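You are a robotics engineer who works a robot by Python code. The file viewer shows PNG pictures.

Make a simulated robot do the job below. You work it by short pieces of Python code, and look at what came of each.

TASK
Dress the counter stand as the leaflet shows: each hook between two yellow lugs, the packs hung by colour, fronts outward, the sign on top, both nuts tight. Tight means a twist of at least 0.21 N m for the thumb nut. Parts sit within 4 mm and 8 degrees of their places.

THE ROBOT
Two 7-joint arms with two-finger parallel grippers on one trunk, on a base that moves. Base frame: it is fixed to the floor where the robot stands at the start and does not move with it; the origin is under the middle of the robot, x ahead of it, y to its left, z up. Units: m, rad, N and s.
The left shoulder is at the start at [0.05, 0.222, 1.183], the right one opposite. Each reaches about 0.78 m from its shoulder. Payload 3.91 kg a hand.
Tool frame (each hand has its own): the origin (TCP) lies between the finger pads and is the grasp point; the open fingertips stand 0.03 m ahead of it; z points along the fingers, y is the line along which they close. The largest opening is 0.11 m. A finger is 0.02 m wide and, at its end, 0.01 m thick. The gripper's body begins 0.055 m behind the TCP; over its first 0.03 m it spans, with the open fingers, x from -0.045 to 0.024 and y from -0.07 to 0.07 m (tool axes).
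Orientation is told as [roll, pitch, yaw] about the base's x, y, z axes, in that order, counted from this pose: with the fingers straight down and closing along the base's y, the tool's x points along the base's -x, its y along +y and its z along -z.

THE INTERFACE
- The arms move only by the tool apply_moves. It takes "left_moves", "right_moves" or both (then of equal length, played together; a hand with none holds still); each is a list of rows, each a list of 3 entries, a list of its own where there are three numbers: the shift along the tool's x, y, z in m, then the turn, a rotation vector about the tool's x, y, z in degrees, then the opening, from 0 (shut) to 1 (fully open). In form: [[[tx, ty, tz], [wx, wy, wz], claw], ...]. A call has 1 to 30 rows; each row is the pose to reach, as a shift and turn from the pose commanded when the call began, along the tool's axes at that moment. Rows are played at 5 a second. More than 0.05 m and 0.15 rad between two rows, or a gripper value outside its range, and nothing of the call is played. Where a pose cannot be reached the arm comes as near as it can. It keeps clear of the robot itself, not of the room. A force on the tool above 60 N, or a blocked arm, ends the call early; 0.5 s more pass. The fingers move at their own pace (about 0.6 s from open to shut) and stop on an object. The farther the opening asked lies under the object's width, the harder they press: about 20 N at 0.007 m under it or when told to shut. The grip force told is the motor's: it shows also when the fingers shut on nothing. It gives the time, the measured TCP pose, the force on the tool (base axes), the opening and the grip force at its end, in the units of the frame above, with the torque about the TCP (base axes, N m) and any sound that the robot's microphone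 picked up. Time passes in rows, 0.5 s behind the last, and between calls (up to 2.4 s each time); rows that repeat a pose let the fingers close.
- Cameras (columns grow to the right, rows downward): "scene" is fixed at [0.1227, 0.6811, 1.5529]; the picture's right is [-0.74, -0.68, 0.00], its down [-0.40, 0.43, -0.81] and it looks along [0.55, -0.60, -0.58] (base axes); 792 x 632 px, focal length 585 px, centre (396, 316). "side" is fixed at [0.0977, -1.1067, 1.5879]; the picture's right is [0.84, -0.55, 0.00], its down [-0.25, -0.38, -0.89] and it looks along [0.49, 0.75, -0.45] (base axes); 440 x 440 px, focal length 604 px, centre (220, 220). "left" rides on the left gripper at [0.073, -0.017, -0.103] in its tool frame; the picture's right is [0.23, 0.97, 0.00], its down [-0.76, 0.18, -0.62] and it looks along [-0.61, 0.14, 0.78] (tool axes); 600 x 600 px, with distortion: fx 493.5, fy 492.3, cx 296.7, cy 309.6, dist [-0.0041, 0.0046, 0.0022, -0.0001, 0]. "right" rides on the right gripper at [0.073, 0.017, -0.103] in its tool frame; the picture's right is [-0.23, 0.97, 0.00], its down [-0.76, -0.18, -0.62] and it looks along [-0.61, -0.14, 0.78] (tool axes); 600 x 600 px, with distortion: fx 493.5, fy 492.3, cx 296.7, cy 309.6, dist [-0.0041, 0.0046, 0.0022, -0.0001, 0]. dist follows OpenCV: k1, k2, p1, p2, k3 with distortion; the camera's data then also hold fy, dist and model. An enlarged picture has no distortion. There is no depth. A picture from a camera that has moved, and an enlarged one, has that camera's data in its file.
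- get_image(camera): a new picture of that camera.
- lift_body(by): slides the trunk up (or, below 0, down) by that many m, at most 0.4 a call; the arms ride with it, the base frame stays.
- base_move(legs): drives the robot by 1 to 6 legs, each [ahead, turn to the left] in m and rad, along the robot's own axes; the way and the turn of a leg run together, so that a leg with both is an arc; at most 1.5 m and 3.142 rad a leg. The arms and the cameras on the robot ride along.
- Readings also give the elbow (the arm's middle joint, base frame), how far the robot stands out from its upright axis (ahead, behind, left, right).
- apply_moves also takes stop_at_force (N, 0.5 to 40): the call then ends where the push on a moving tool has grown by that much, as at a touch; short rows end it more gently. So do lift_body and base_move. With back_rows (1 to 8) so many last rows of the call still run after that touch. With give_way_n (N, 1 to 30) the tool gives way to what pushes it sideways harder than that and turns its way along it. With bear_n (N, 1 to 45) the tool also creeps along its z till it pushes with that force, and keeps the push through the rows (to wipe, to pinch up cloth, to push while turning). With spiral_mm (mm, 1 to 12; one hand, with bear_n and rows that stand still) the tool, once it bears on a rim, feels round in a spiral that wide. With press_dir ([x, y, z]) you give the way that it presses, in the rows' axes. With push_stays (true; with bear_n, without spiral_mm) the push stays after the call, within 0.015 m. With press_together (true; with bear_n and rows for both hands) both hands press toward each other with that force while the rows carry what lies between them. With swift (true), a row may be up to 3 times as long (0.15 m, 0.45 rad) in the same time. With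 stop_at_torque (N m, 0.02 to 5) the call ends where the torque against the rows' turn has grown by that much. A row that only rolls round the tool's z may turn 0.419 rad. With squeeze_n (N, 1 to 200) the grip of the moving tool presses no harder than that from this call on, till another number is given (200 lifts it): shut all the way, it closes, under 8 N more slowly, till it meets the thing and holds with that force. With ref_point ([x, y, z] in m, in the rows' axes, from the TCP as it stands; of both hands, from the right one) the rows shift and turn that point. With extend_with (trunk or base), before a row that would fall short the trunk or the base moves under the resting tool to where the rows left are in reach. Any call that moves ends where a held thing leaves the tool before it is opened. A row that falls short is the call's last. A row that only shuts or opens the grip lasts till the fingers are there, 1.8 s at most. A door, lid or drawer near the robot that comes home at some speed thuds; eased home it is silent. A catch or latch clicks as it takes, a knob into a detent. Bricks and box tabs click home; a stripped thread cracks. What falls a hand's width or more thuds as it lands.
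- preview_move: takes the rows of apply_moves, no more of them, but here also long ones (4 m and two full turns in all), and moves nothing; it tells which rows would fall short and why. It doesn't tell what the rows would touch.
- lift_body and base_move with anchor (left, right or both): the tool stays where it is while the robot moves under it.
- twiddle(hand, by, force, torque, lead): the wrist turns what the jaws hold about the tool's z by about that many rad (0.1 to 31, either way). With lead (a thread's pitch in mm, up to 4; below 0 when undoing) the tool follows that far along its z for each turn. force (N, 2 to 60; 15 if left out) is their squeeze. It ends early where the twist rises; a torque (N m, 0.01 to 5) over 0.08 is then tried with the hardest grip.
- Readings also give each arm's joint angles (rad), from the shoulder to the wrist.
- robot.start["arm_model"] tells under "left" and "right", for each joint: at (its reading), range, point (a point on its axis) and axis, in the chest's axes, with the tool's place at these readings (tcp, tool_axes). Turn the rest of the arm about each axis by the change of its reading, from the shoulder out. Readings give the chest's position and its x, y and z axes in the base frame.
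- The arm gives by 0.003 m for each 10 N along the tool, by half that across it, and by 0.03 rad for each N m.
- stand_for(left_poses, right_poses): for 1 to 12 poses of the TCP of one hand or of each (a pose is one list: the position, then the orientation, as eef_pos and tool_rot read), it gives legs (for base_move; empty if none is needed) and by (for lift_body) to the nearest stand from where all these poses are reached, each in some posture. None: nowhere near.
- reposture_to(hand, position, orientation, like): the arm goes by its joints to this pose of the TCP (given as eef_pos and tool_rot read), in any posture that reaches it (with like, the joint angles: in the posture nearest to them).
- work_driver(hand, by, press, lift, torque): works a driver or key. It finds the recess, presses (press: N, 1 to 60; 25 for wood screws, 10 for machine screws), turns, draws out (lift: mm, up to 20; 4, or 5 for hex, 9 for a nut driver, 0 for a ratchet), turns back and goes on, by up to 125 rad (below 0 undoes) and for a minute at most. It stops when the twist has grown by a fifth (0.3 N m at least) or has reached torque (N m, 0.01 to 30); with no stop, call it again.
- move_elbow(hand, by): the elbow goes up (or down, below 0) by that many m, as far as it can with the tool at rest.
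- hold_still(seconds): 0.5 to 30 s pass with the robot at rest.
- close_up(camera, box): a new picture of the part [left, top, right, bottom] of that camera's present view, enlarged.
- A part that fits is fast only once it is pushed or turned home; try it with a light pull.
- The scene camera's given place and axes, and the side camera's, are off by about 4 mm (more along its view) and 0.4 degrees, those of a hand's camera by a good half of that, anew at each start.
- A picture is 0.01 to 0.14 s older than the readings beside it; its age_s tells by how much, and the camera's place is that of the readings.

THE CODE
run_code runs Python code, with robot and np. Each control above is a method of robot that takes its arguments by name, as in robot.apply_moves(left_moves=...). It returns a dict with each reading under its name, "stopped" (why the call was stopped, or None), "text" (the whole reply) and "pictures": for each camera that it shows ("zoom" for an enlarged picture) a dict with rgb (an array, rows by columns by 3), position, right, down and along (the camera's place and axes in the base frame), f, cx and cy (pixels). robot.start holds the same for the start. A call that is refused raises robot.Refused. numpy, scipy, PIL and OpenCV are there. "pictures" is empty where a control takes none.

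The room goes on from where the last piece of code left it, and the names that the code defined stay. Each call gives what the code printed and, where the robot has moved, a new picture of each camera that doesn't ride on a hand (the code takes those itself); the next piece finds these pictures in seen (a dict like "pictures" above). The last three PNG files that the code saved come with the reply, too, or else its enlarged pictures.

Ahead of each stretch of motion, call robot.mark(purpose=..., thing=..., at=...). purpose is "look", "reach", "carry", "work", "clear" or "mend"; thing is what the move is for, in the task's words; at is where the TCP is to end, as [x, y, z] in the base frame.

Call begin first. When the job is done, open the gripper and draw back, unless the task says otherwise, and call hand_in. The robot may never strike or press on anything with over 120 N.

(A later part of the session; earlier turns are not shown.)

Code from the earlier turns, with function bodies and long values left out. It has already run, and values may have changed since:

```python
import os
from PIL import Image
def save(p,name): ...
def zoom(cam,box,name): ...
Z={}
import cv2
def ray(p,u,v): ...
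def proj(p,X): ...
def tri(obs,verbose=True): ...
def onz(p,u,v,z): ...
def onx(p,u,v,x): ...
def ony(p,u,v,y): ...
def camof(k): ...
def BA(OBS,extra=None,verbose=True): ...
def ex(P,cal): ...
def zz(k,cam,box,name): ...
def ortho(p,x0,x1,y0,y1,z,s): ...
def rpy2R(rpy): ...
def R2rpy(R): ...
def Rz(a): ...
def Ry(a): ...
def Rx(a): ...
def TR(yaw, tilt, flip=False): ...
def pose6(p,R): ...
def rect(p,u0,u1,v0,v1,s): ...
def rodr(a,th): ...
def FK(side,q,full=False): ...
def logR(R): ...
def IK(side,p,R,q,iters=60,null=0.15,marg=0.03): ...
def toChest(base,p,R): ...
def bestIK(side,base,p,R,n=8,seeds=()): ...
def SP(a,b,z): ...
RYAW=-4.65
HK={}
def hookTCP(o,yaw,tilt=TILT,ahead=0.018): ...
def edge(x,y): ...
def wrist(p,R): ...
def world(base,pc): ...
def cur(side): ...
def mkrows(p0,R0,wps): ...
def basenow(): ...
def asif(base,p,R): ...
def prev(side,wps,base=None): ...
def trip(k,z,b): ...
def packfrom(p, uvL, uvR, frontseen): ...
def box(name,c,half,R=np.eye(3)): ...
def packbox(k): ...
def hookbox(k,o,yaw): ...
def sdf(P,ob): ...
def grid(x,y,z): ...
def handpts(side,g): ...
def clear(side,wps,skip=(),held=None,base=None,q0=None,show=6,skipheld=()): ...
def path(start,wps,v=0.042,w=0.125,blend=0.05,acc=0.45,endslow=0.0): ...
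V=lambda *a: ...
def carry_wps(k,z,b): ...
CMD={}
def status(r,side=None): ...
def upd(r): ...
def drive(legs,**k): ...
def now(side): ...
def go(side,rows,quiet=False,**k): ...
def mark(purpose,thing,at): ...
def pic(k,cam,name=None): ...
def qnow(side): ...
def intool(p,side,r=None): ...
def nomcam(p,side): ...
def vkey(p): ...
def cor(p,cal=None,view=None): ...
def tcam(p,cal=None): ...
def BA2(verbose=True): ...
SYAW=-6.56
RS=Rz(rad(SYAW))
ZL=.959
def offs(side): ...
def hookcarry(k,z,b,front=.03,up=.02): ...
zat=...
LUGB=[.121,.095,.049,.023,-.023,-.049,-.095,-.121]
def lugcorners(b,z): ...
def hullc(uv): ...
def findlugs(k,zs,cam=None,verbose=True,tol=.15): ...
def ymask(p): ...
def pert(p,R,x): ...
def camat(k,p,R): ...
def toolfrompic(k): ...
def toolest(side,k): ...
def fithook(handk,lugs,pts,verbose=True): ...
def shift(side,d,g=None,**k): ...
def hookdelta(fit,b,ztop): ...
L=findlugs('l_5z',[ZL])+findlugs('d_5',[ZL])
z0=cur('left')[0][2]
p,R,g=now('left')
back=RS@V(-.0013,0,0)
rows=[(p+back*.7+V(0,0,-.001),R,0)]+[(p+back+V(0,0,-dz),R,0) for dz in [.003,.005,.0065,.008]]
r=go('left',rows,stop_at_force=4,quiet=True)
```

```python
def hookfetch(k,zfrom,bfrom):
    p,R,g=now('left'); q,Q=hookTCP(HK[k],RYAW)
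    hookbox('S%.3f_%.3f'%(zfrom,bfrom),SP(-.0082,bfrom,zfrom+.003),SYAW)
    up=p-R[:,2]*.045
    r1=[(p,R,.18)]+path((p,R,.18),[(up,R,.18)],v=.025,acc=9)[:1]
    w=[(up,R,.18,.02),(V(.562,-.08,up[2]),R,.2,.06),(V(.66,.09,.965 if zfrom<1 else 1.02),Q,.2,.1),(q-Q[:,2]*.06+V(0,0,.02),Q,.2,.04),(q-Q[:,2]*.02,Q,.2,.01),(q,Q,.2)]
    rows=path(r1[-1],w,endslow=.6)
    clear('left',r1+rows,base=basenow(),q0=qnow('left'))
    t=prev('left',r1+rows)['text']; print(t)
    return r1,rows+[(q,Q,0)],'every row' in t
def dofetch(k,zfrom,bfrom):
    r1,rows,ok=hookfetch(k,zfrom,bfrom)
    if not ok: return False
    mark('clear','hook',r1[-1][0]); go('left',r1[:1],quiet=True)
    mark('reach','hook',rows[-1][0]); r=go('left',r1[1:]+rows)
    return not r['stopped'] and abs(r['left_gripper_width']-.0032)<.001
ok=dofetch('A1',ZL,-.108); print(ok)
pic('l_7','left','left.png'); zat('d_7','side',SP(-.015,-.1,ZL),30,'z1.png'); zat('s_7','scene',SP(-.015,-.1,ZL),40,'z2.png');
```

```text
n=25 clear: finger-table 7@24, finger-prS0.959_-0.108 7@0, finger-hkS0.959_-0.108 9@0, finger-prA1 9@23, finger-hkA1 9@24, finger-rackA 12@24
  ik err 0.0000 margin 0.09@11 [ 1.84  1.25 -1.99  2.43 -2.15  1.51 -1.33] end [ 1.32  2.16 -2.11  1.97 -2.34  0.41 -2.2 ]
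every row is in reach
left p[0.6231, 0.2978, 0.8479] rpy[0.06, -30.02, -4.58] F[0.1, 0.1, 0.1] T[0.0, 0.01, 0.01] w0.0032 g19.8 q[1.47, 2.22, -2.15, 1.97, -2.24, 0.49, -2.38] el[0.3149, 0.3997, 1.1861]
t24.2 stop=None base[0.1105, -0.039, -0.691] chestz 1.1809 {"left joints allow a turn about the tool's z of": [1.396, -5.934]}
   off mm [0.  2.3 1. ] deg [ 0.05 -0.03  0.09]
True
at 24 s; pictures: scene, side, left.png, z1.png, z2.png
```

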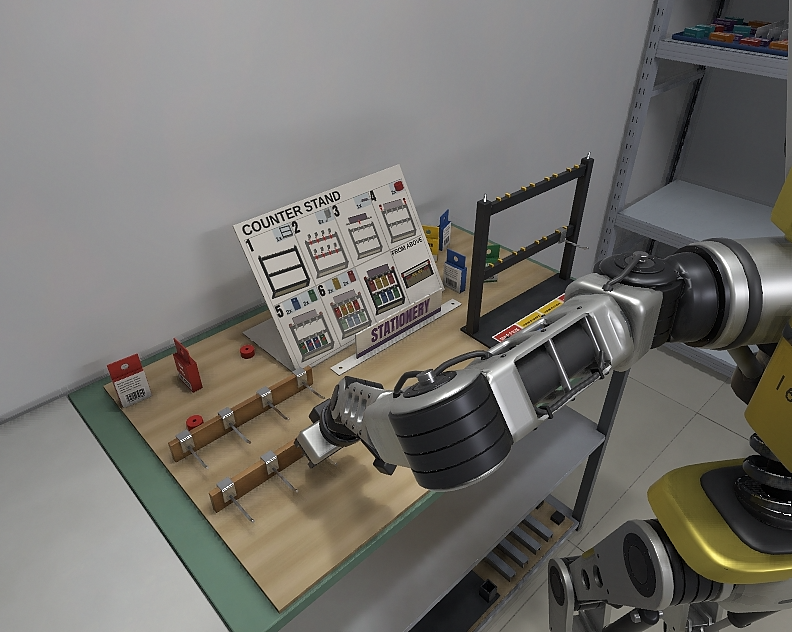

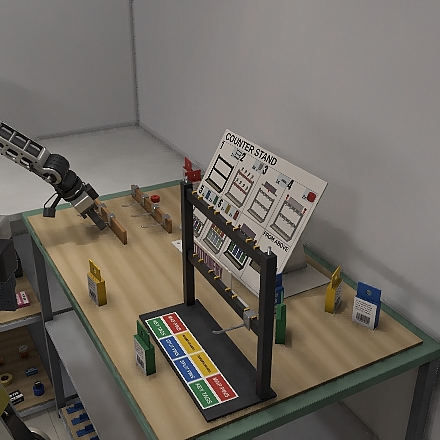

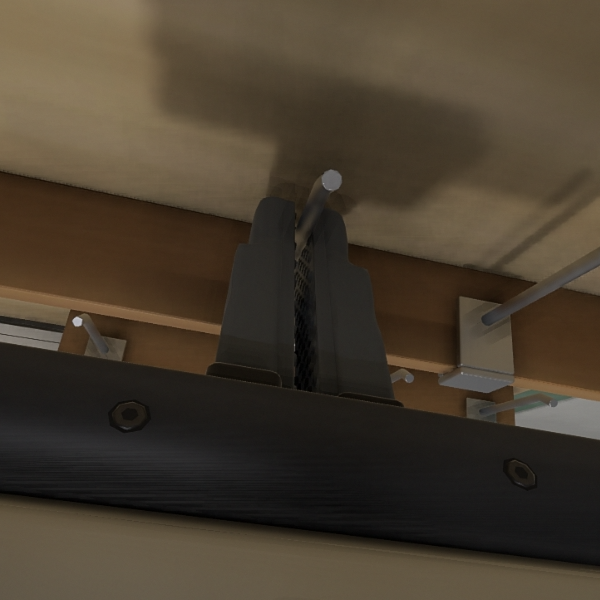

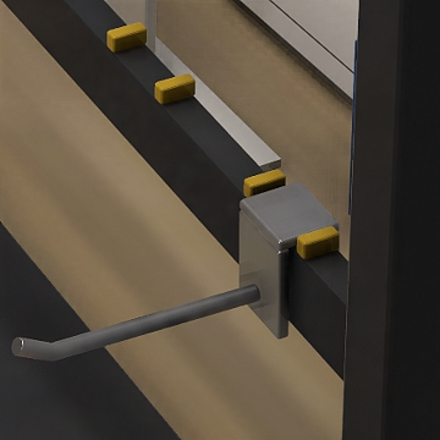

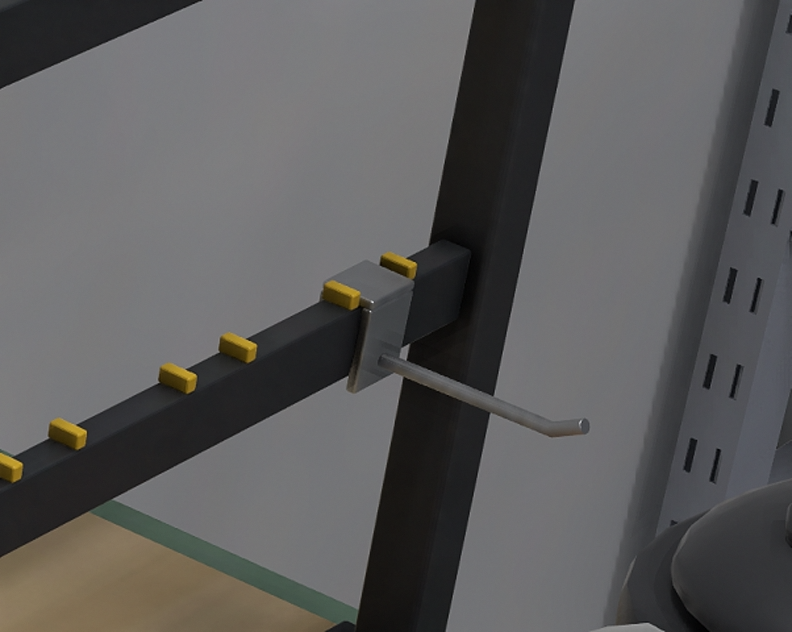

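```python
def tocheck(k,z,b,tag):
    rows,ok=hookcarry(k,z,b,front=.018,up=.0235)
    if not ok: return
    mark('carry','hook',hookTCP(SP(-.0085,b,z+.003),SYAW)[0])
    r=go('left',rows); look(tag,z,b)
def look(tag,z,b):
    pic('l_%s'%tag,'left','left.png'); zz('l_%sz'%tag,'left',[380,250,600,470],'t.png'); zz('l_%sy'%tag,'left',[10,200,230,420],'t.png'); zz('l_%st'%tag,'left',[280,135,380,235],'t.png')
    zat('d_%s'%tag,'side',SP(-.025,b,z+.008),32,'t.png'); os.remove('t.png')
    a=Image.fromarray(np.asarray(Z['d_%s'%tag]['rgb'])).resize((880,880),Image.BICUBIC); a.save('z1.png')
    save(Z['l_%st'%tag],'z2.png')
tocheck('A1',ZL,-.036,'8')
```

```text
n=20 clear: held-barL 8@19, finger-rackA 12@0, finger-table 13@0, finger-barL 31@19, held-postL 34@13, body-barU 49@19
  ik err 0.0000 margin 0.10@11 [ 1.25  1.26 -1.43  2.42 -2.27  1.62 -1.41] end [ 1.57  0.26 -1.69  1.48 -2.07  1.58 -1.32]
every row is in reach
left p[0.5689, -0.3265, 0.9826] rpy[-0.11, -29.85, -6.47] F[0.2, 0.2, -0.3] T[0.02, -0.01, -0.01] w0.0032 g20.3 q[1.52, 0.27, -1.63, 1.49, -2.12, 1.61, -1.33] el[0.5517, -0.0362, 1.169]
t28.6 stop=None base[0.1105, -0.039, -0.691] chestz 1.185 {"left joints allow a turn about the tool's z of": [1.745, -4.712]}
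   off mm [-2.5  1.8  1.8] deg [-0.08  0.16  0.03]
at 29 s; pictures: scene, side, left.png, z1.png, z2.png
```

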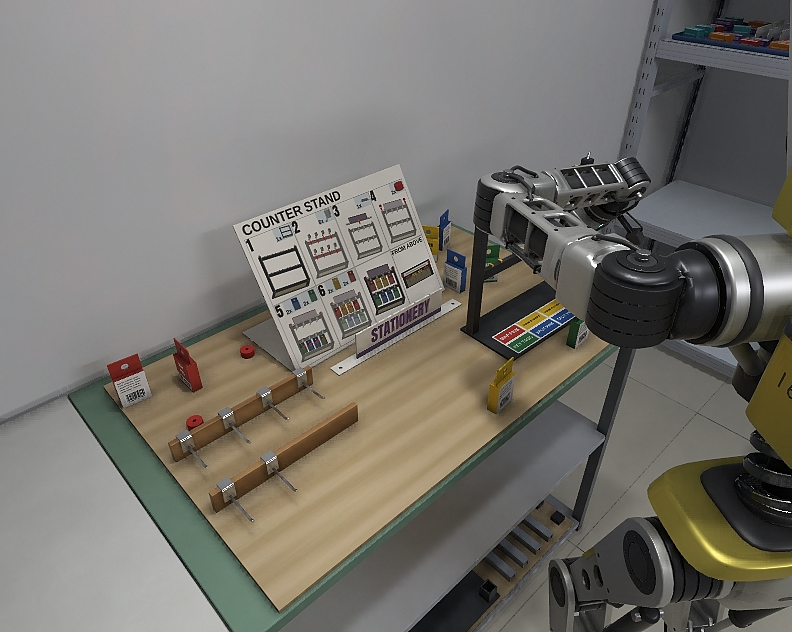

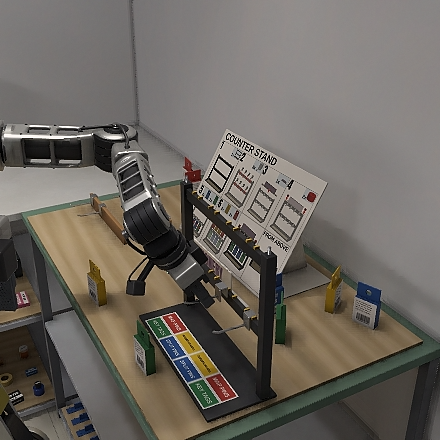

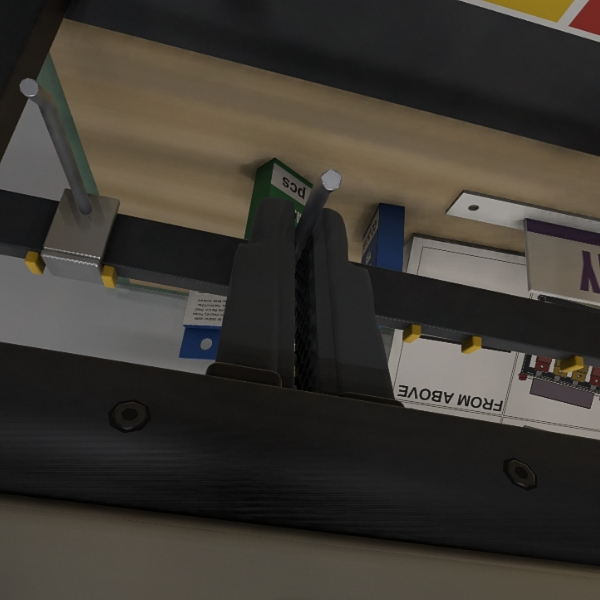

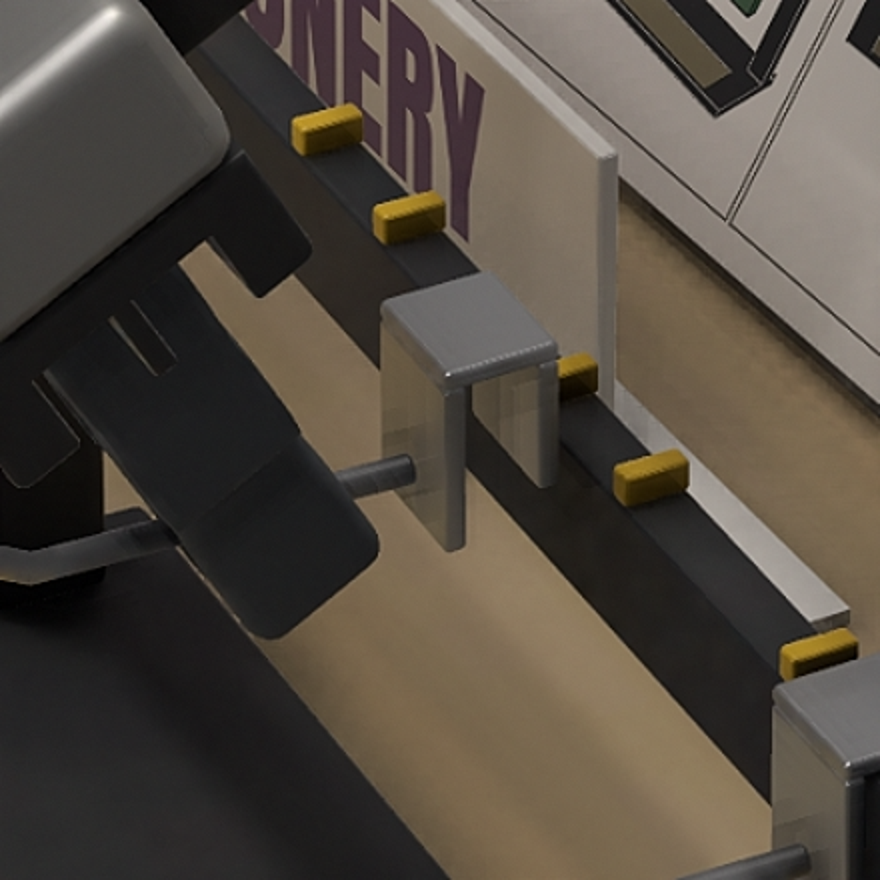

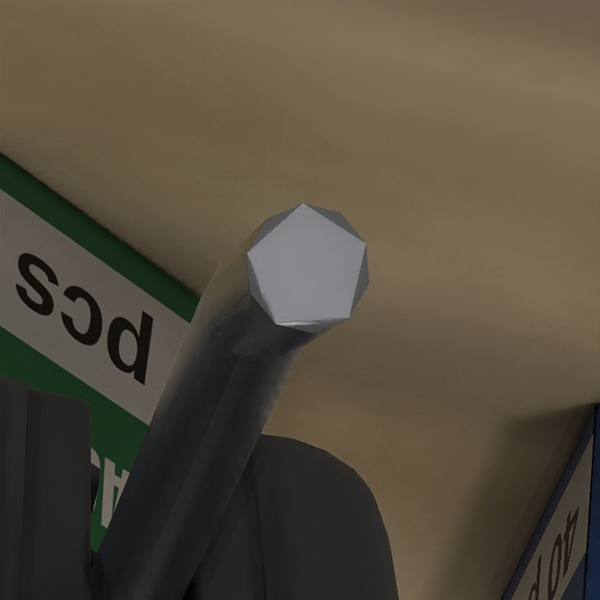

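```python
def fit2(tag,z,tip,**c):
    L=[]
    for k in ['l_%sz'%tag,'l_%sy'%tag,'d_%s'%tag]: L+=findlugs(k,[z],verbose=False)
    print([(l[0],l[1]) for l in L])
    return fithook('l_'+tag,L,[('l_%st'%tag,'tip')+tip]+[('d_'+tag,n,u/2,v/2) for n,(u,v) in c.items()])
fit=fit2('8',ZL,(308,268),tFP=(381,303),tFM=(446,378),tBP=(486,270),tBM=(558,346),bFM=(448,548))
print(hookdelta(fit,-.036,ZL+.003))
```

```text
[('l_8z', 0.049), ('l_8y', -0.095), ('d_8', 0.049), ('d_8', 0.023), ('d_8', -0.049)]
res [-0.3 -0.4  0.2  0.5 -0.   0.3 -0.2  0.3 -0.   0.1  0.  -0.2 -0.2 -1.1  0.3 -1.1  1.7  0.1 -0.2 -0.7 -0.8  3.2]
tool d [ 0.3 -0.6  1.6] [ 0.1  -0.03 -0.09] hook in grip [-0.8 -0.  -1. ] [1.5 0.1 0.2]
saddle mid (a,b,z) [-20.4 -35.1 971.7] +- [0.29 0.36 0.42] hook rot vs stand [1.3 0.2 0.2]
[ 0.0202 -0.0032 -0.0217]
at 29 s; pictures: none, as the robot has not moved
```

```python
def seat(fit,z,b,tag):
    d=hookdelta(fit,b,z+.003)+RS@V(-.0004,0,0); p,R,g=now('left')
    raise_=-d[2]; zup=max(0,.0222-raise_); h=d*[1,1,0]
    top=p+h+V(0,0,zup)
    rows=[(p+h*f+V(0,0,zup),R,0) for f in(.3,.65,.92,1.0)]+[(top+V(0,0,-(raise_+zup)*f),R,0) for f in(.1,.3,.52,.75,.92)]+[(p+d+V(0,0,-.0008),R,0)]
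    z0=cur('left')[0][2]
    r=go('left',rows,stop_at_force=6); print('drop',round(z0-cur('left')[0][2],4),'expected',round(raise_,4))
    zat('d_%s_'%tag,'side',SP(-.015,b,z),30,'z1.png')
    return r
r=seat(fit,ZL,-.036,'8')
```

```text
left p[0.5885, -0.33, 0.9587] rpy[-0.29, -29.97, -6.47] F[-2.4, -0.6, 0.4] T[-0.02, 0.02, 0.0] w0.0032 g20.2 q[1.49, 0.27, -1.66, 1.42, -2.15, 1.54, -1.38] el[0.5535, -0.0389, 1.1597]
t31.2 stop=None base[0.1105, -0.039, -0.691] chestz 1.185 {"left joints allow a turn about the tool's z of": [1.745, -4.712]}
   off mm [-2.6  1.5  0.4] deg [-0.24  0.06 -0.06]
drop 0.0239 expected 0.0217
at 31 s; pictures: scene, side, z1.png
```

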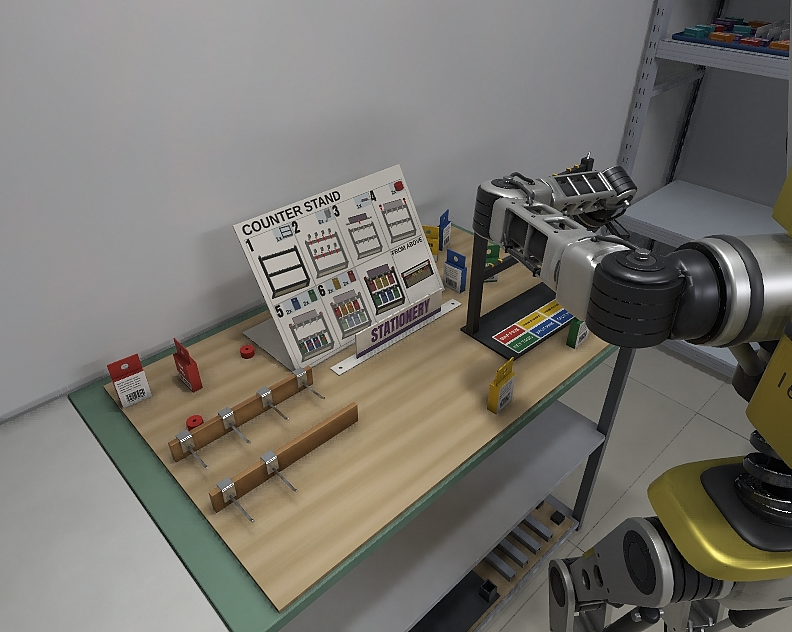

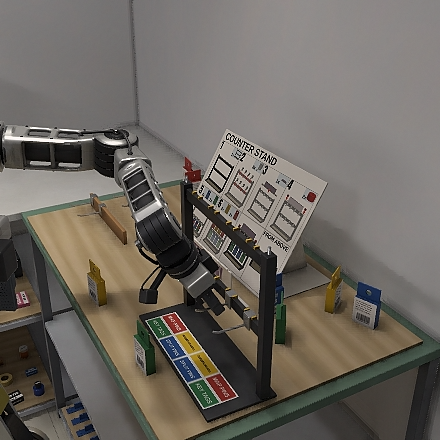

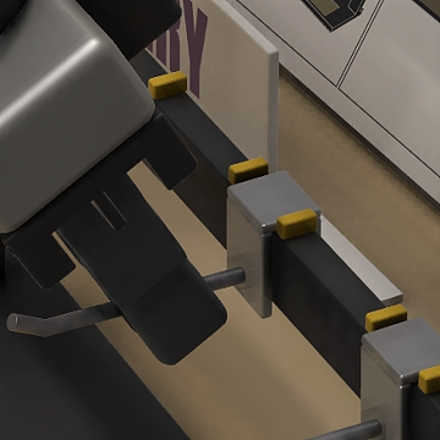

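```python
CMD['left']=(CMD['left'][0]+V(-.0012,.0017,.0007),CMD['left'][1])
ok=dofetch('A2',ZL,-.036); print(ok)
if ok: tocheck('A2',ZL,.036,'9')
```

```text
n=25 clear: finger-table 7@24, finger-prS0.959_-0.036 7@1, finger-prA2 9@23, finger-hkS0.959_-0.036 9@0, finger-hkA2 9@24, finger-rackA 12@24
  ik err 0.0069 margin 0.03@20 [ 1.1   2.34 -1.93  1.91 -1.54  0.3  -2.97] end [ 0.95  2.07 -2.02  1.73 -1.74  0.04 -2.66]
every row is in reach
left p[0.6303, 0.3708, 0.8472] rpy[0.11, -29.97, -4.93] F[0.8, 0.4, 0.0] T[-0.04, -0.04, 0.03] w0.0034 g20.1 q[1.19, 2.15, -2.09, 1.74, -1.66, 0.2, -2.87] el[0.3447, 0.391, 1.2272]
t37.4 stop=None base[0.1105, -0.039, -0.691] chestz 1.1826 {"left joints allow a turn about the tool's z of": [1.396, -6.109]}
   off mm [1.4 0.6 0.3] deg [ 0.1   0.03 -0.22]
True
  n=20 clear: held-barL 8@19, finger-rackA 12@0, finger-table 13@0, finger-barL 31@19, held-postL 32@15, held-prB2 48@0
  ik err 0.0069 margin 0.03@2 [ 1.09  2.25 -1.92  1.82 -1.51  0.28 -2.97] end [ 1.47  0.51 -1.58  1.79 -2.17  1.68 -1.31]
every row is in reach
left p[0.5794, -0.258, 0.979] rpy[-0.29, -29.97, -6.7] F[0.0, -0.1, -0.5] T[0.02, 0.03, -0.02] w0.0034 g20.2 q[1.41, 0.5, -1.49, 1.78, -2.22, 1.72, -1.35] el[0.5763, 0.0261, 1.1378]
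t41.8 stop=None base[0.1105, -0.039, -0.691] chestz 1.1809 {"left joints allow a turn about the tool's z of": [1.745, -4.712]}
   off mm [-0.2 -1.3 -1.8] deg [-0.24  0.06 -0.29]
at 42 s; pictures: scene, side, left.png, z1.png, z2.png
```

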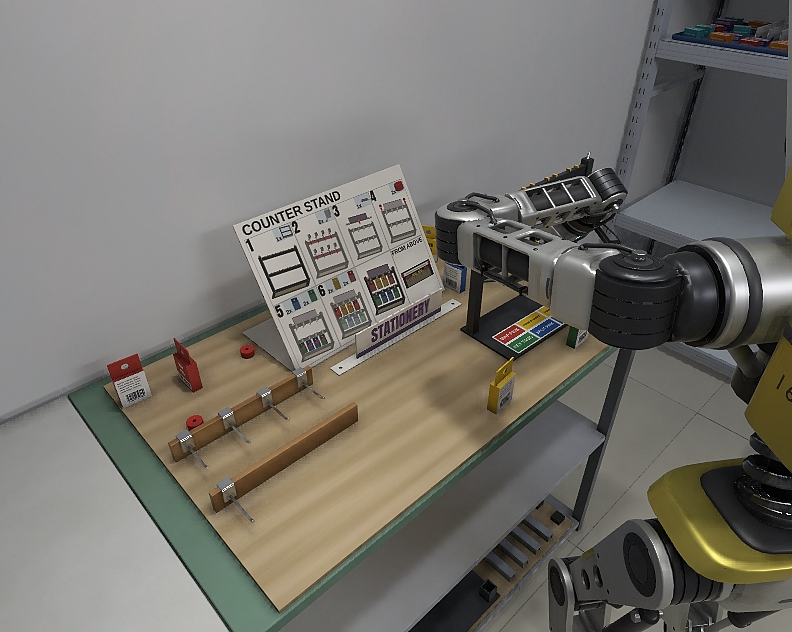

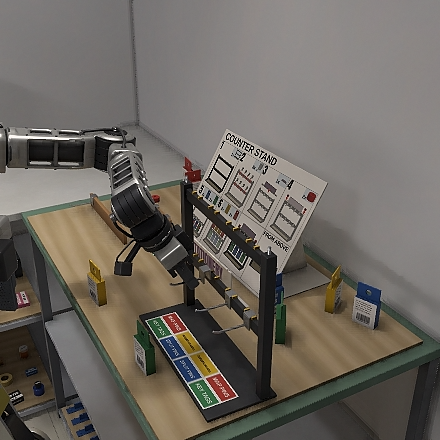

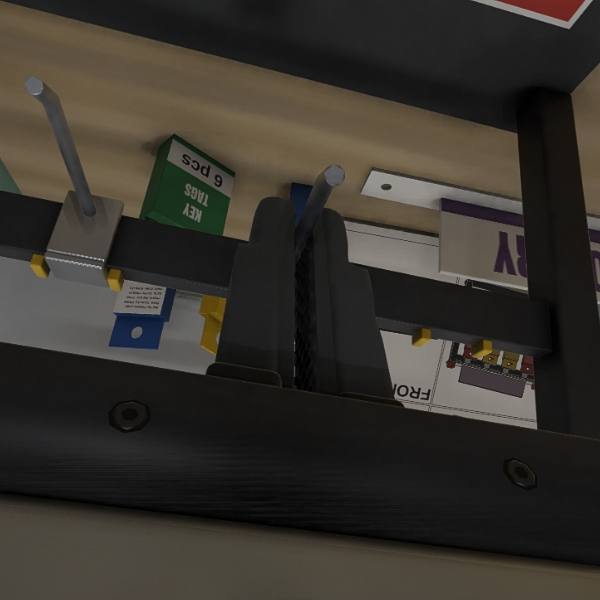

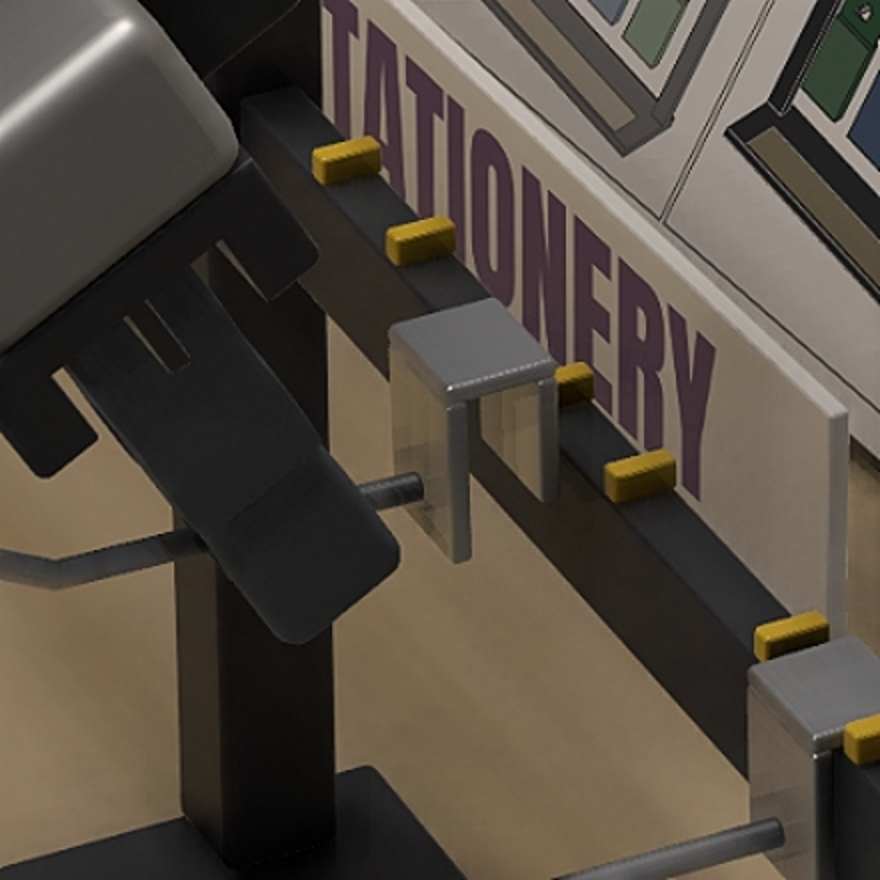

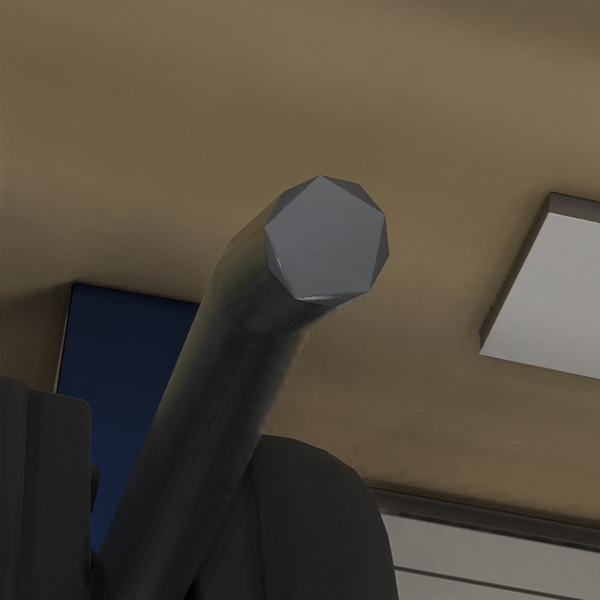

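```python
fit=fit2('9',ZL,(327,241),tFP=(388,328),tFM=(449,392),tBP=(493,297),tBM=(556,362),bFM=(454,562))
print(hookdelta(fit,.036,ZL+.003))
```

```text
[('l_9y', -0.023), ('d_9', 0.121), ('d_9', 0.095), ('d_9', 0.023)]
res [ 0.   0.4  0.   0.5  0.1  0.2 -0.4  0.  -0.1 -0.2  0.5 -1.6 -0.2 -1.   0.8  0.  -0.2 -0.1 -0.4  1.9]
tool d [ 0.2  0.3 -0.4] [ 0.   -0.07 -0.09] hook in grip [-2.1  0.  -1.3] [0.2 0.1 0. ]
saddle mid (a,b,z) [-20.3  34.7 970.1] +- [0.29 0.36 0.41] hook rot vs stand [-0.1  0.1 -0.1]
[ 0.0203 -0.001  -0.0201]
at 42 s; pictures: none, as the robot has not moved
```

```python
L=findlugs('l_9z',[ZL],tol=.3)+findlugs('l_9y',[ZL],tol=.2)
im=np.asarray(Z['l_9z']['rgb']).copy(); m=ymask(Z['l_9z']); im2=im.copy(); im2[m]=[255,0,0]
for b in LUGB:
    cc,ar,h=hullc(proj(camat('l_9z',fit[0],fit[1]),lugcorners(b,ZL))); cv2.polylines(im,[(h*16-8).astype(np.int32)],True,(0,255,0),1,cv2.LINE_AA,4)
Image.fromarray(np.vstack([im[150:350],im2[150:350]])).resize((1200,800)).save('z1.png')
print(np.asarray(Z['l_9z']['rgb'])[215:262:3,118])
```

```text
lug l_9z 0.959 0.121 d [7.6 5.6] area 1.30
   lug l_9z 0.959 0.095 d [ 2.9 -2.7] area 0.84
   lug l_9y 0.959 -0.023 d [-0.7 -4.6] area 0.90
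   lug l_9y 0.959 -0.049 d [ 1.7 -1.5] area 0.81
[[ 80  62  20]
 [ 96  74  21]
 [ 97  73  19]
 [ 97  74  18]
 [ 96  74  17]
 [ 98  74  18]
 [ 98  74  18]
 [ 97  73  17]
 [119  93  29]
 [138 111  34]
 [161 131  47]
 [161 130  47]
 [162 132  49]
 [160 131  49]
 [151 127  61]
 [146 138 126]]
at 42 s; pictures: z1.png
```

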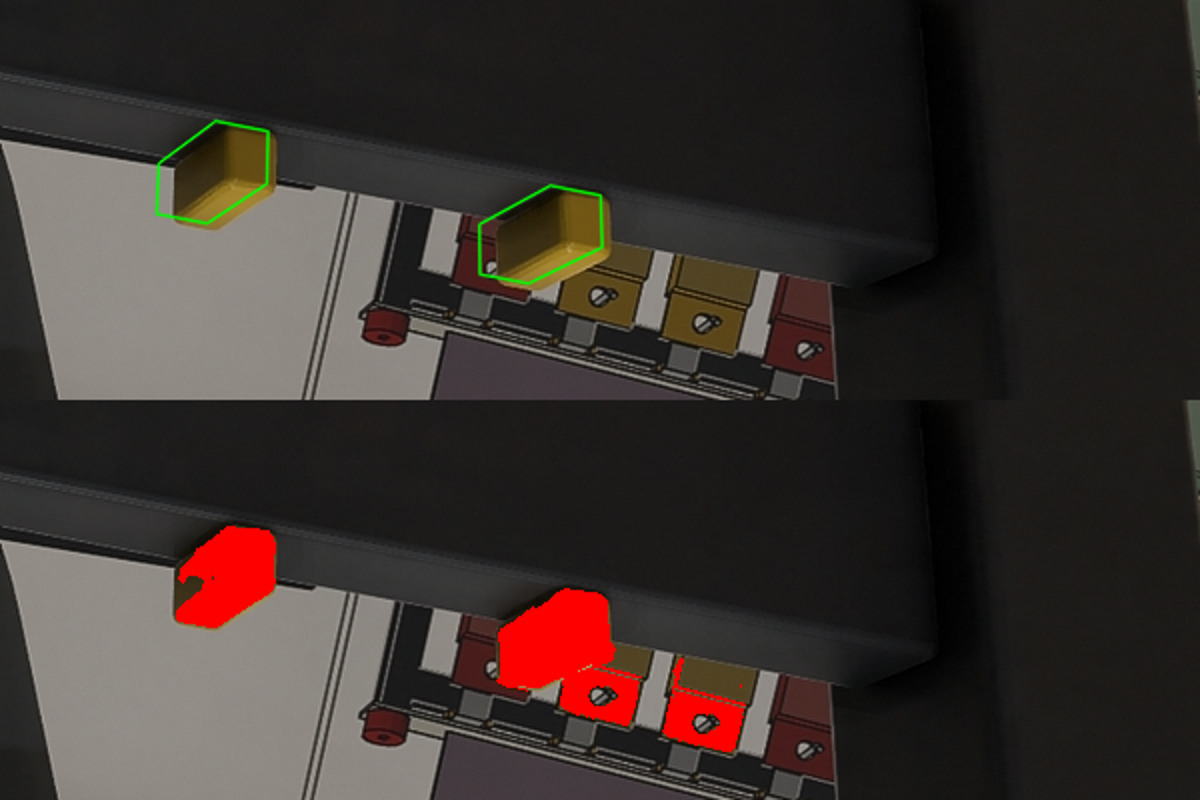

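```python
def findlugs(k,zs,cam=None,verbose=True,tol=.17):
    p=Z[k]; c=cam or cor(p); m=ymask(p).astype(np.uint8); m=cv2.morphologyEx(m,cv2.MORPH_OPEN,np.ones((3,3),np.uint8)); n,lab,stt,cen=cv2.connectedComponentsWithStats(m); out=[]
    for z in zs:
        for b in LUGB:
            uv=proj(c,lugcorners(b,z)); cc,area,h=hullc(uv)
            if uv.min()<2 or uv[:,0].max()>m.shape[1]-2 or uv[:,1].max()>m.shape[0]-2 or n<2: continue
            d=np.linalg.norm(cen[1:]-cc,axis=1)+1e3*(stt[1:,4]<.3*area); j=d.argmin()
            if d[j]>1.2*np.sqrt(area): continue
            yy,xx=np.nonzero(lab==j+1); P_=np.stack([xx,yy],1); P_=np.vstack([P_,P_+[1,0],P_+[0,1],P_+[1,1]])
            o,a2,_=hullc(P_); ar=a2/area
            if verbose: print('   lug',k,z,b,'d',(o-cc).round(1),'area %.2f'%ar)
            if abs(ar-.97)<tol: out.append((k,b,z,o))
    return out
def fit2(tag,z,tip,extra=(),**c):
    L=list(extra)
    for k in ['l_%sz'%tag,'l_%sy'%tag,'d_%s'%tag]: L+=findlugs(k,[z],verbose=False,tol=.12)
    print([(l[0],l[1]) for l in L])
    return fithook('l_'+tag,L,[('l_%st'%tag,'tip')+tip]+[('d_'+tag,n,u/2,v/2) for n,(u,v) in c.items()])
fit=fit2('9',ZL,(327,241),extra=[('l_9z',.121,ZL,V(276.5,270))],tFP=(388,328),tFM=(449,392),tBP=(493,297),tBM=(556,362),bFM=(454,562))
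print(hookdelta(fit,.036,ZL+.003))
```

```text
[('l_9z', 0.121), ('l_9z', 0.095), ('l_9y', -0.023), ('l_9y', -0.049), ('d_9', 0.121), ('d_9', 0.095), ('d_9', 0.023)]
res [ 0.3 -0.4 -1.3  0.1  1.6  2.4 -0.7 -1.1 -0.2  0.5  0.1  0.1 -0.4  0.   0.  -0.2  0.5 -1.5 -0.1 -0.9  0.8  0.  -0.1 -0.1 -0.3  1.9]
tool d [-0.3 -0.1  0.4] [ 0.06 -0.06 -0.02] hook in grip [-3.   0.  -0.5] [0.2 0.1 0.2]
saddle mid (a,b,z) [-20.4  34.4 970.3] +- [0.29 0.35 0.4 ] hook rot vs stand [-0.1  0.1  0. ]
[ 0.0204 -0.0007 -0.0203]
at 42 s; pictures: none, as the robot has not moved
```

```python
import inspect
def seat(fit,z,b,tag):
    d=hookdelta(fit,b,z+.003)+RS@V(-.0006,0,0); p,R,g=now('left')
    raise_=-d[2]; zup=max(0,.0222-raise_); h=d*[1,1,0]
    top=p+h+V(0,0,zup); lat=RS@((RS.T@h)*[0,1,0])
    rows=[(p+lat+(h-lat)*f+V(0,0,zup),R,0) for f in(.25,.62,.92,1.0)]+[(top+V(0,0,-(raise_+zup)*f),R,0) for f in(.1,.3,.52,.75,.92)]+[(p+d+V(0,0,-.0008),R,0)]
    z0=cur('left')[0][2]
    r=go('left',rows,stop_at_force=6); print('drop',round(z0-cur('left')[0][2],4),'expected',round(raise_,4))
    zat('d_%s_'%tag,'side',SP(-.015,b,z),30,'z1.png')
    return r
r=seat(fit,ZL,.036,'9')
```

```text
left p[0.6, -0.2579, 0.9596] rpy[-0.34, -29.97, -6.7] F[-2.8, 0.3, 0.6] T[0.01, 0.03, 0.02] w0.0034 g20.0 q[1.38, 0.52, -1.52, 1.72, -2.26, 1.65, -1.39] el[0.5765, 0.0318, 1.1299]
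t44.4 stop=None base[0.1105, -0.039, -0.691] chestz 1.1809 {"left joints allow a turn about the tool's z of": [1.745, -4.887]}
   off mm [ 0.6 -0.5 -0.1] deg [-0.29  0.07 -0.32]
drop 0.0194 expected 0.0203
at 44 s; pictures: scene, side, z1.png
```

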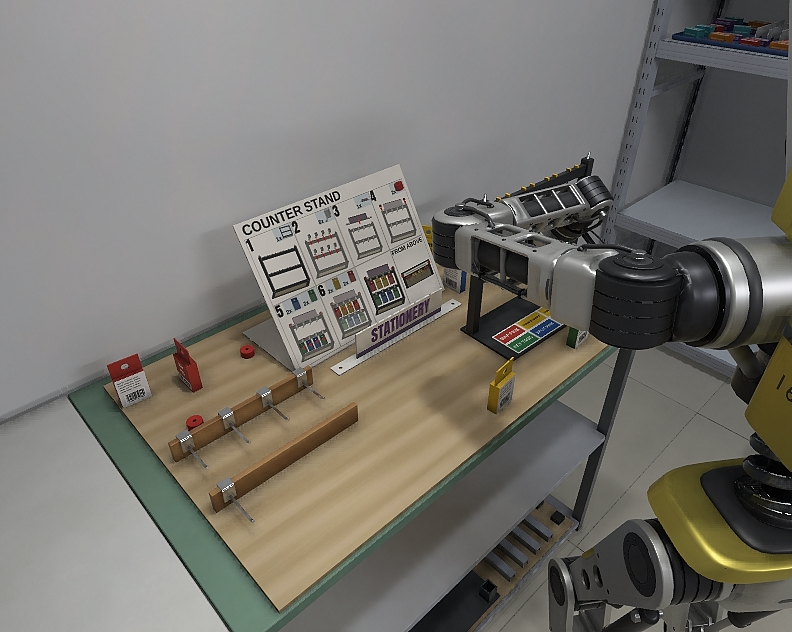

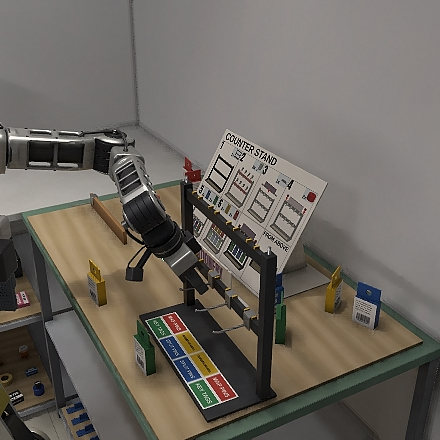

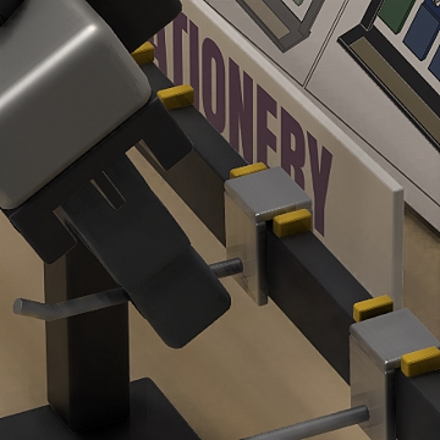

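```python
ok=dofetch('A3',ZL,.036); print(ok)
if ok: tocheck('A3',ZL,.108,'10')
```

```text
n=25 clear: finger-prS0.959_0.036 6@1, finger-table 7@24, finger-hkS0.959_0.036 8@0, finger-prA3 9@23, finger-hkA3 9@24, finger-barL 11@0
  ik err 0.1544 margin 0.03@18 [ 1.23  2.39 -1.85  1.89 -1.51  0.49 -2.97] end [ 1.86  2.39 -2.1   1.45 -1.57  0.72 -2.97]
every row is in reach
left p[0.6366, 0.4441, 0.847] rpy[0.0, -30.08, -4.93] F[-1.0, -0.5, -0.3] T[-0.02, 0.01, 0.05] w0.0032 g19.9 q[0.25, 1.92, -1.8, 1.45, -1.95, -0.46, -2.14] el[0.4553, 0.3382, 1.2584]
t51.5 stop=None base[0.1105, -0.039, -0.691] chestz 1.182 {"left joints allow a turn about the tool's z of": [1.396, -5.236]}
   off mm [ 1.2 -1.3  0.1] deg [-0.01 -0.08 -0.28]
True
  n=21 clear: held-barL 8@20, finger-rackA 12@0, finger-table 13@0, held-postL 27@19, finger-barL 31@20, body-postL 37@20
  ik err 0.0000 margin 0.09@15 [ 0.97  1.25 -1.14  2.42 -2.31  1.68 -1.47] end [ 1.33  0.74 -1.42  2.03 -2.25  1.76 -1.36]
every row is in reach
left p[0.5888, -0.1869, 0.9799] rpy[0.06, -30.02, -6.82] F[0.3, 0.1, -0.5] T[0.01, 0.01, -0.01] w0.0032 g20.5 q[1.31, 0.74, -1.4, 2.02, -2.26, 1.77, -1.38] el[0.5815, 0.1001, 1.1263]
t56.1 stop=None base[0.1105, -0.039, -0.691] chestz 1.1839 {"left joints allow a turn about the tool's z of": [1.745, -4.538]}
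   off mm [ 1.  -1.7 -0.9] deg [ 0.05 -0.03 -0.23]
at 56 s; pictures: scene, side, left.png, z1.png, z2.png
```

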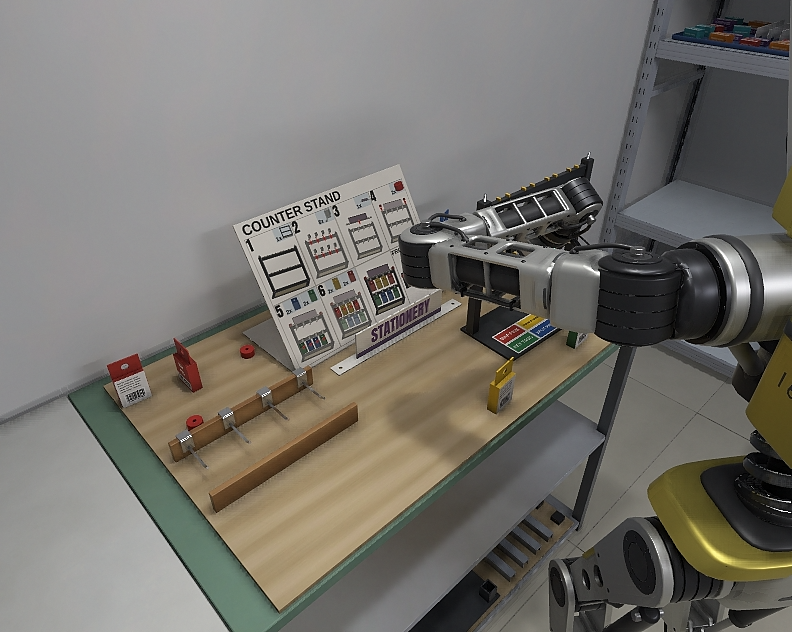

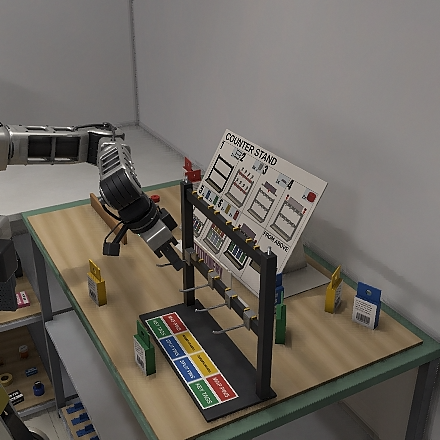

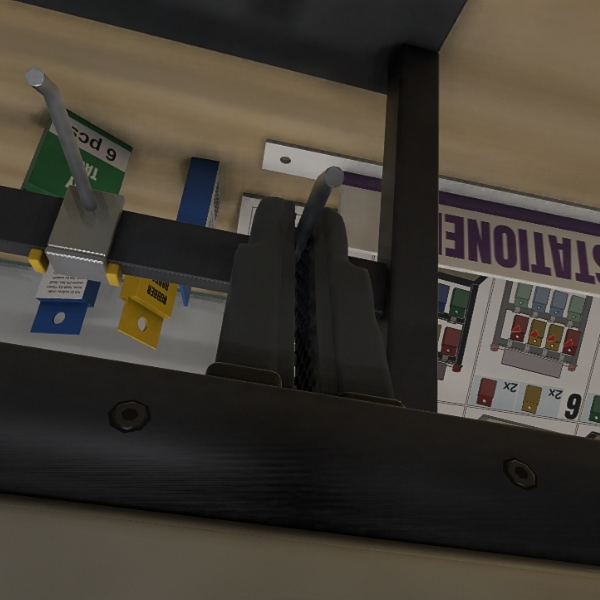

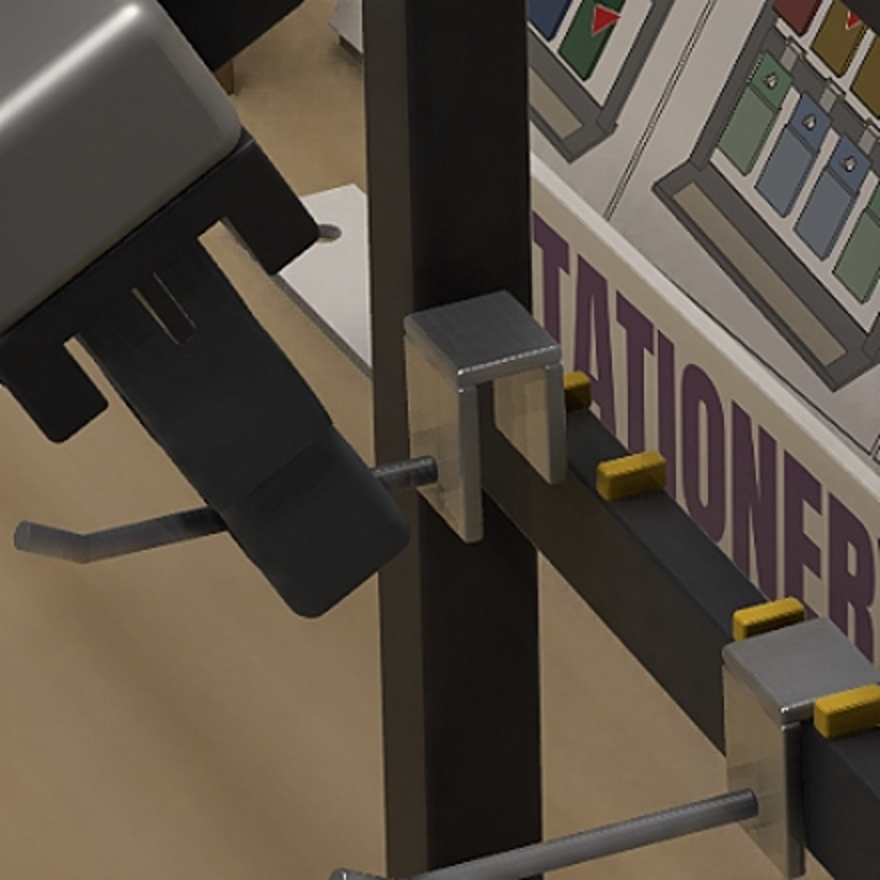

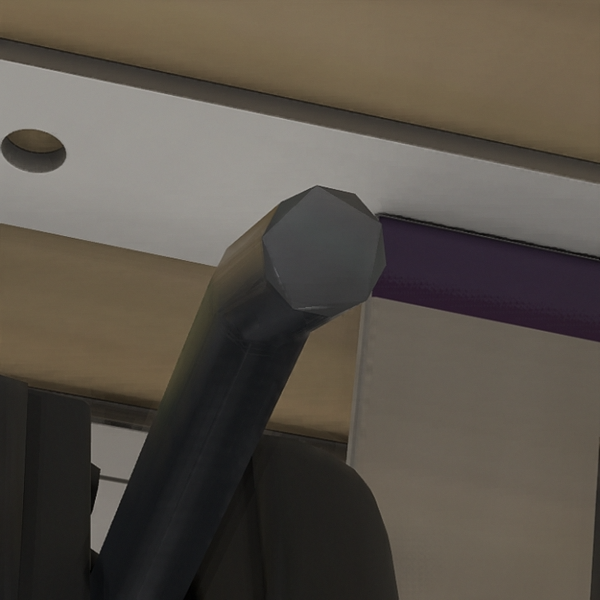

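```python
fit=fit2('10',ZL,(324,250),tFP=(404,318),tFM=(458,375),tBP=(505,290),tBM=(560,347),bFM=(467,542))
print(hookdelta(fit,.108,ZL+.003))
def overlay(tag,fit,z,name='z1.png'):
    ims=[]
    for k in['l_%sy'%tag,'l_%sz'%tag]:
        im=np.asarray(Z[k]['rgb']).copy(); im=np.clip(im.astype(float)*1.8,0,255).astype(np.uint8); c=camat(k,fit[0],fit[1])
        for b in LUGB:
            cc,ar,h=hullc(proj(c,lugcorners(b,z))); cv2.polylines(im,[(h*16-8).astype(np.int32)],True,(0,255,0),1,cv2.LINE_AA,4)
        for b in[.149,.171,-.149,-.171]:
            h=proj(c,np.array([SP(-.011,b,z-.1),SP(-.011,b,min(z+.05,1.109))])); cv2.polylines(im,[(h*16-8).astype(np.int32)],False,(0,255,0),1,cv2.LINE_AA,4)
        ims.append(im)
    Image.fromarray(np.hstack(ims)).save(name)
overlay('10',fit,ZL)
zz('l_10p','left',[10,90,240,370],'z2.png');
```

```text
[('l_10y', 0.049), ('l_10y', 0.023), ('d_10', 0.095)]
res [ 0.1  1.3  0.  -1.  -0.   0.4 -0.1 -0.1 -0.  -1.2 -0.2 -0.6  0.4 -0.1  0.3  0.2 -0.3  1.2]
tool d [-0.1  0.4 -0.1] [-0.04 -0.05 -0.  ] hook in grip [-0.9  0.  -1.4] [-0.6 -0.4 -0.1]
saddle mid (a,b,z) [-18.  107.1 972. ] +- [0.36 0.37 0.45] hook rot vs stand [-0.5 -0.5 -0.3]
[ 0.0179 -0.0012 -0.022 ]
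at 56 s; pictures: z1.png, z2.png
```

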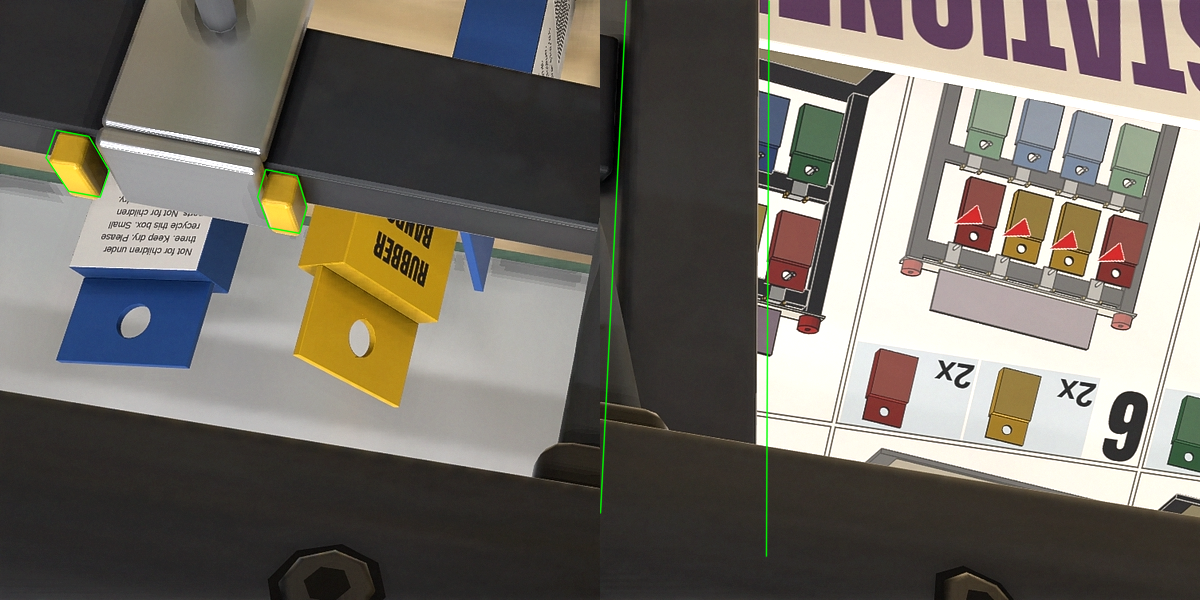

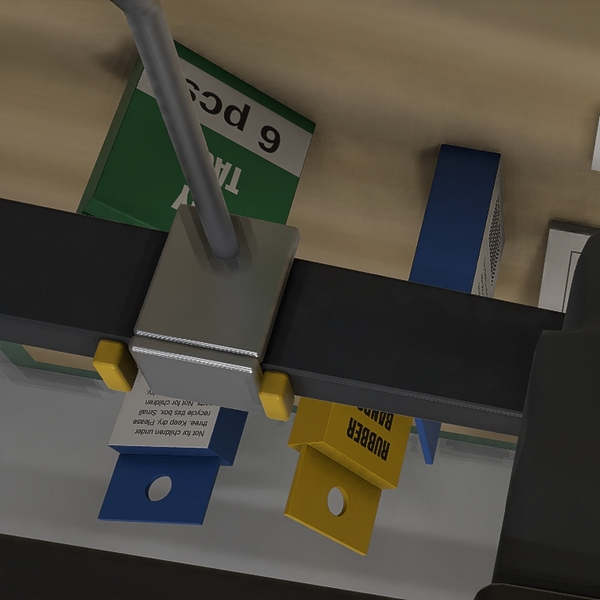

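```python
r=seat(fit,ZL,.108,'10')
```

```text
left p[0.6077, -0.1855, 0.9583] rpy[0.0, -30.08, -6.76] F[2.3, -0.3, 0.6] T[0.05, 0.01, 0.04] w0.0032 g19.8 q[1.27, 0.75, -1.43, 1.96, -2.31, 1.69, -1.42] el[0.5801, 0.1037, 1.122]
t58.5 stop=None base[0.1105, -0.039, -0.691] chestz 1.1839 {"left joints allow a turn about the tool's z of": [1.745, -4.887]}
   off mm [2.5 0.8 0.3] deg [-0.01 -0.08 -0.2 ]
drop 0.0216 expected 0.022
at 58 s; pictures: scene, side, z1.png
```

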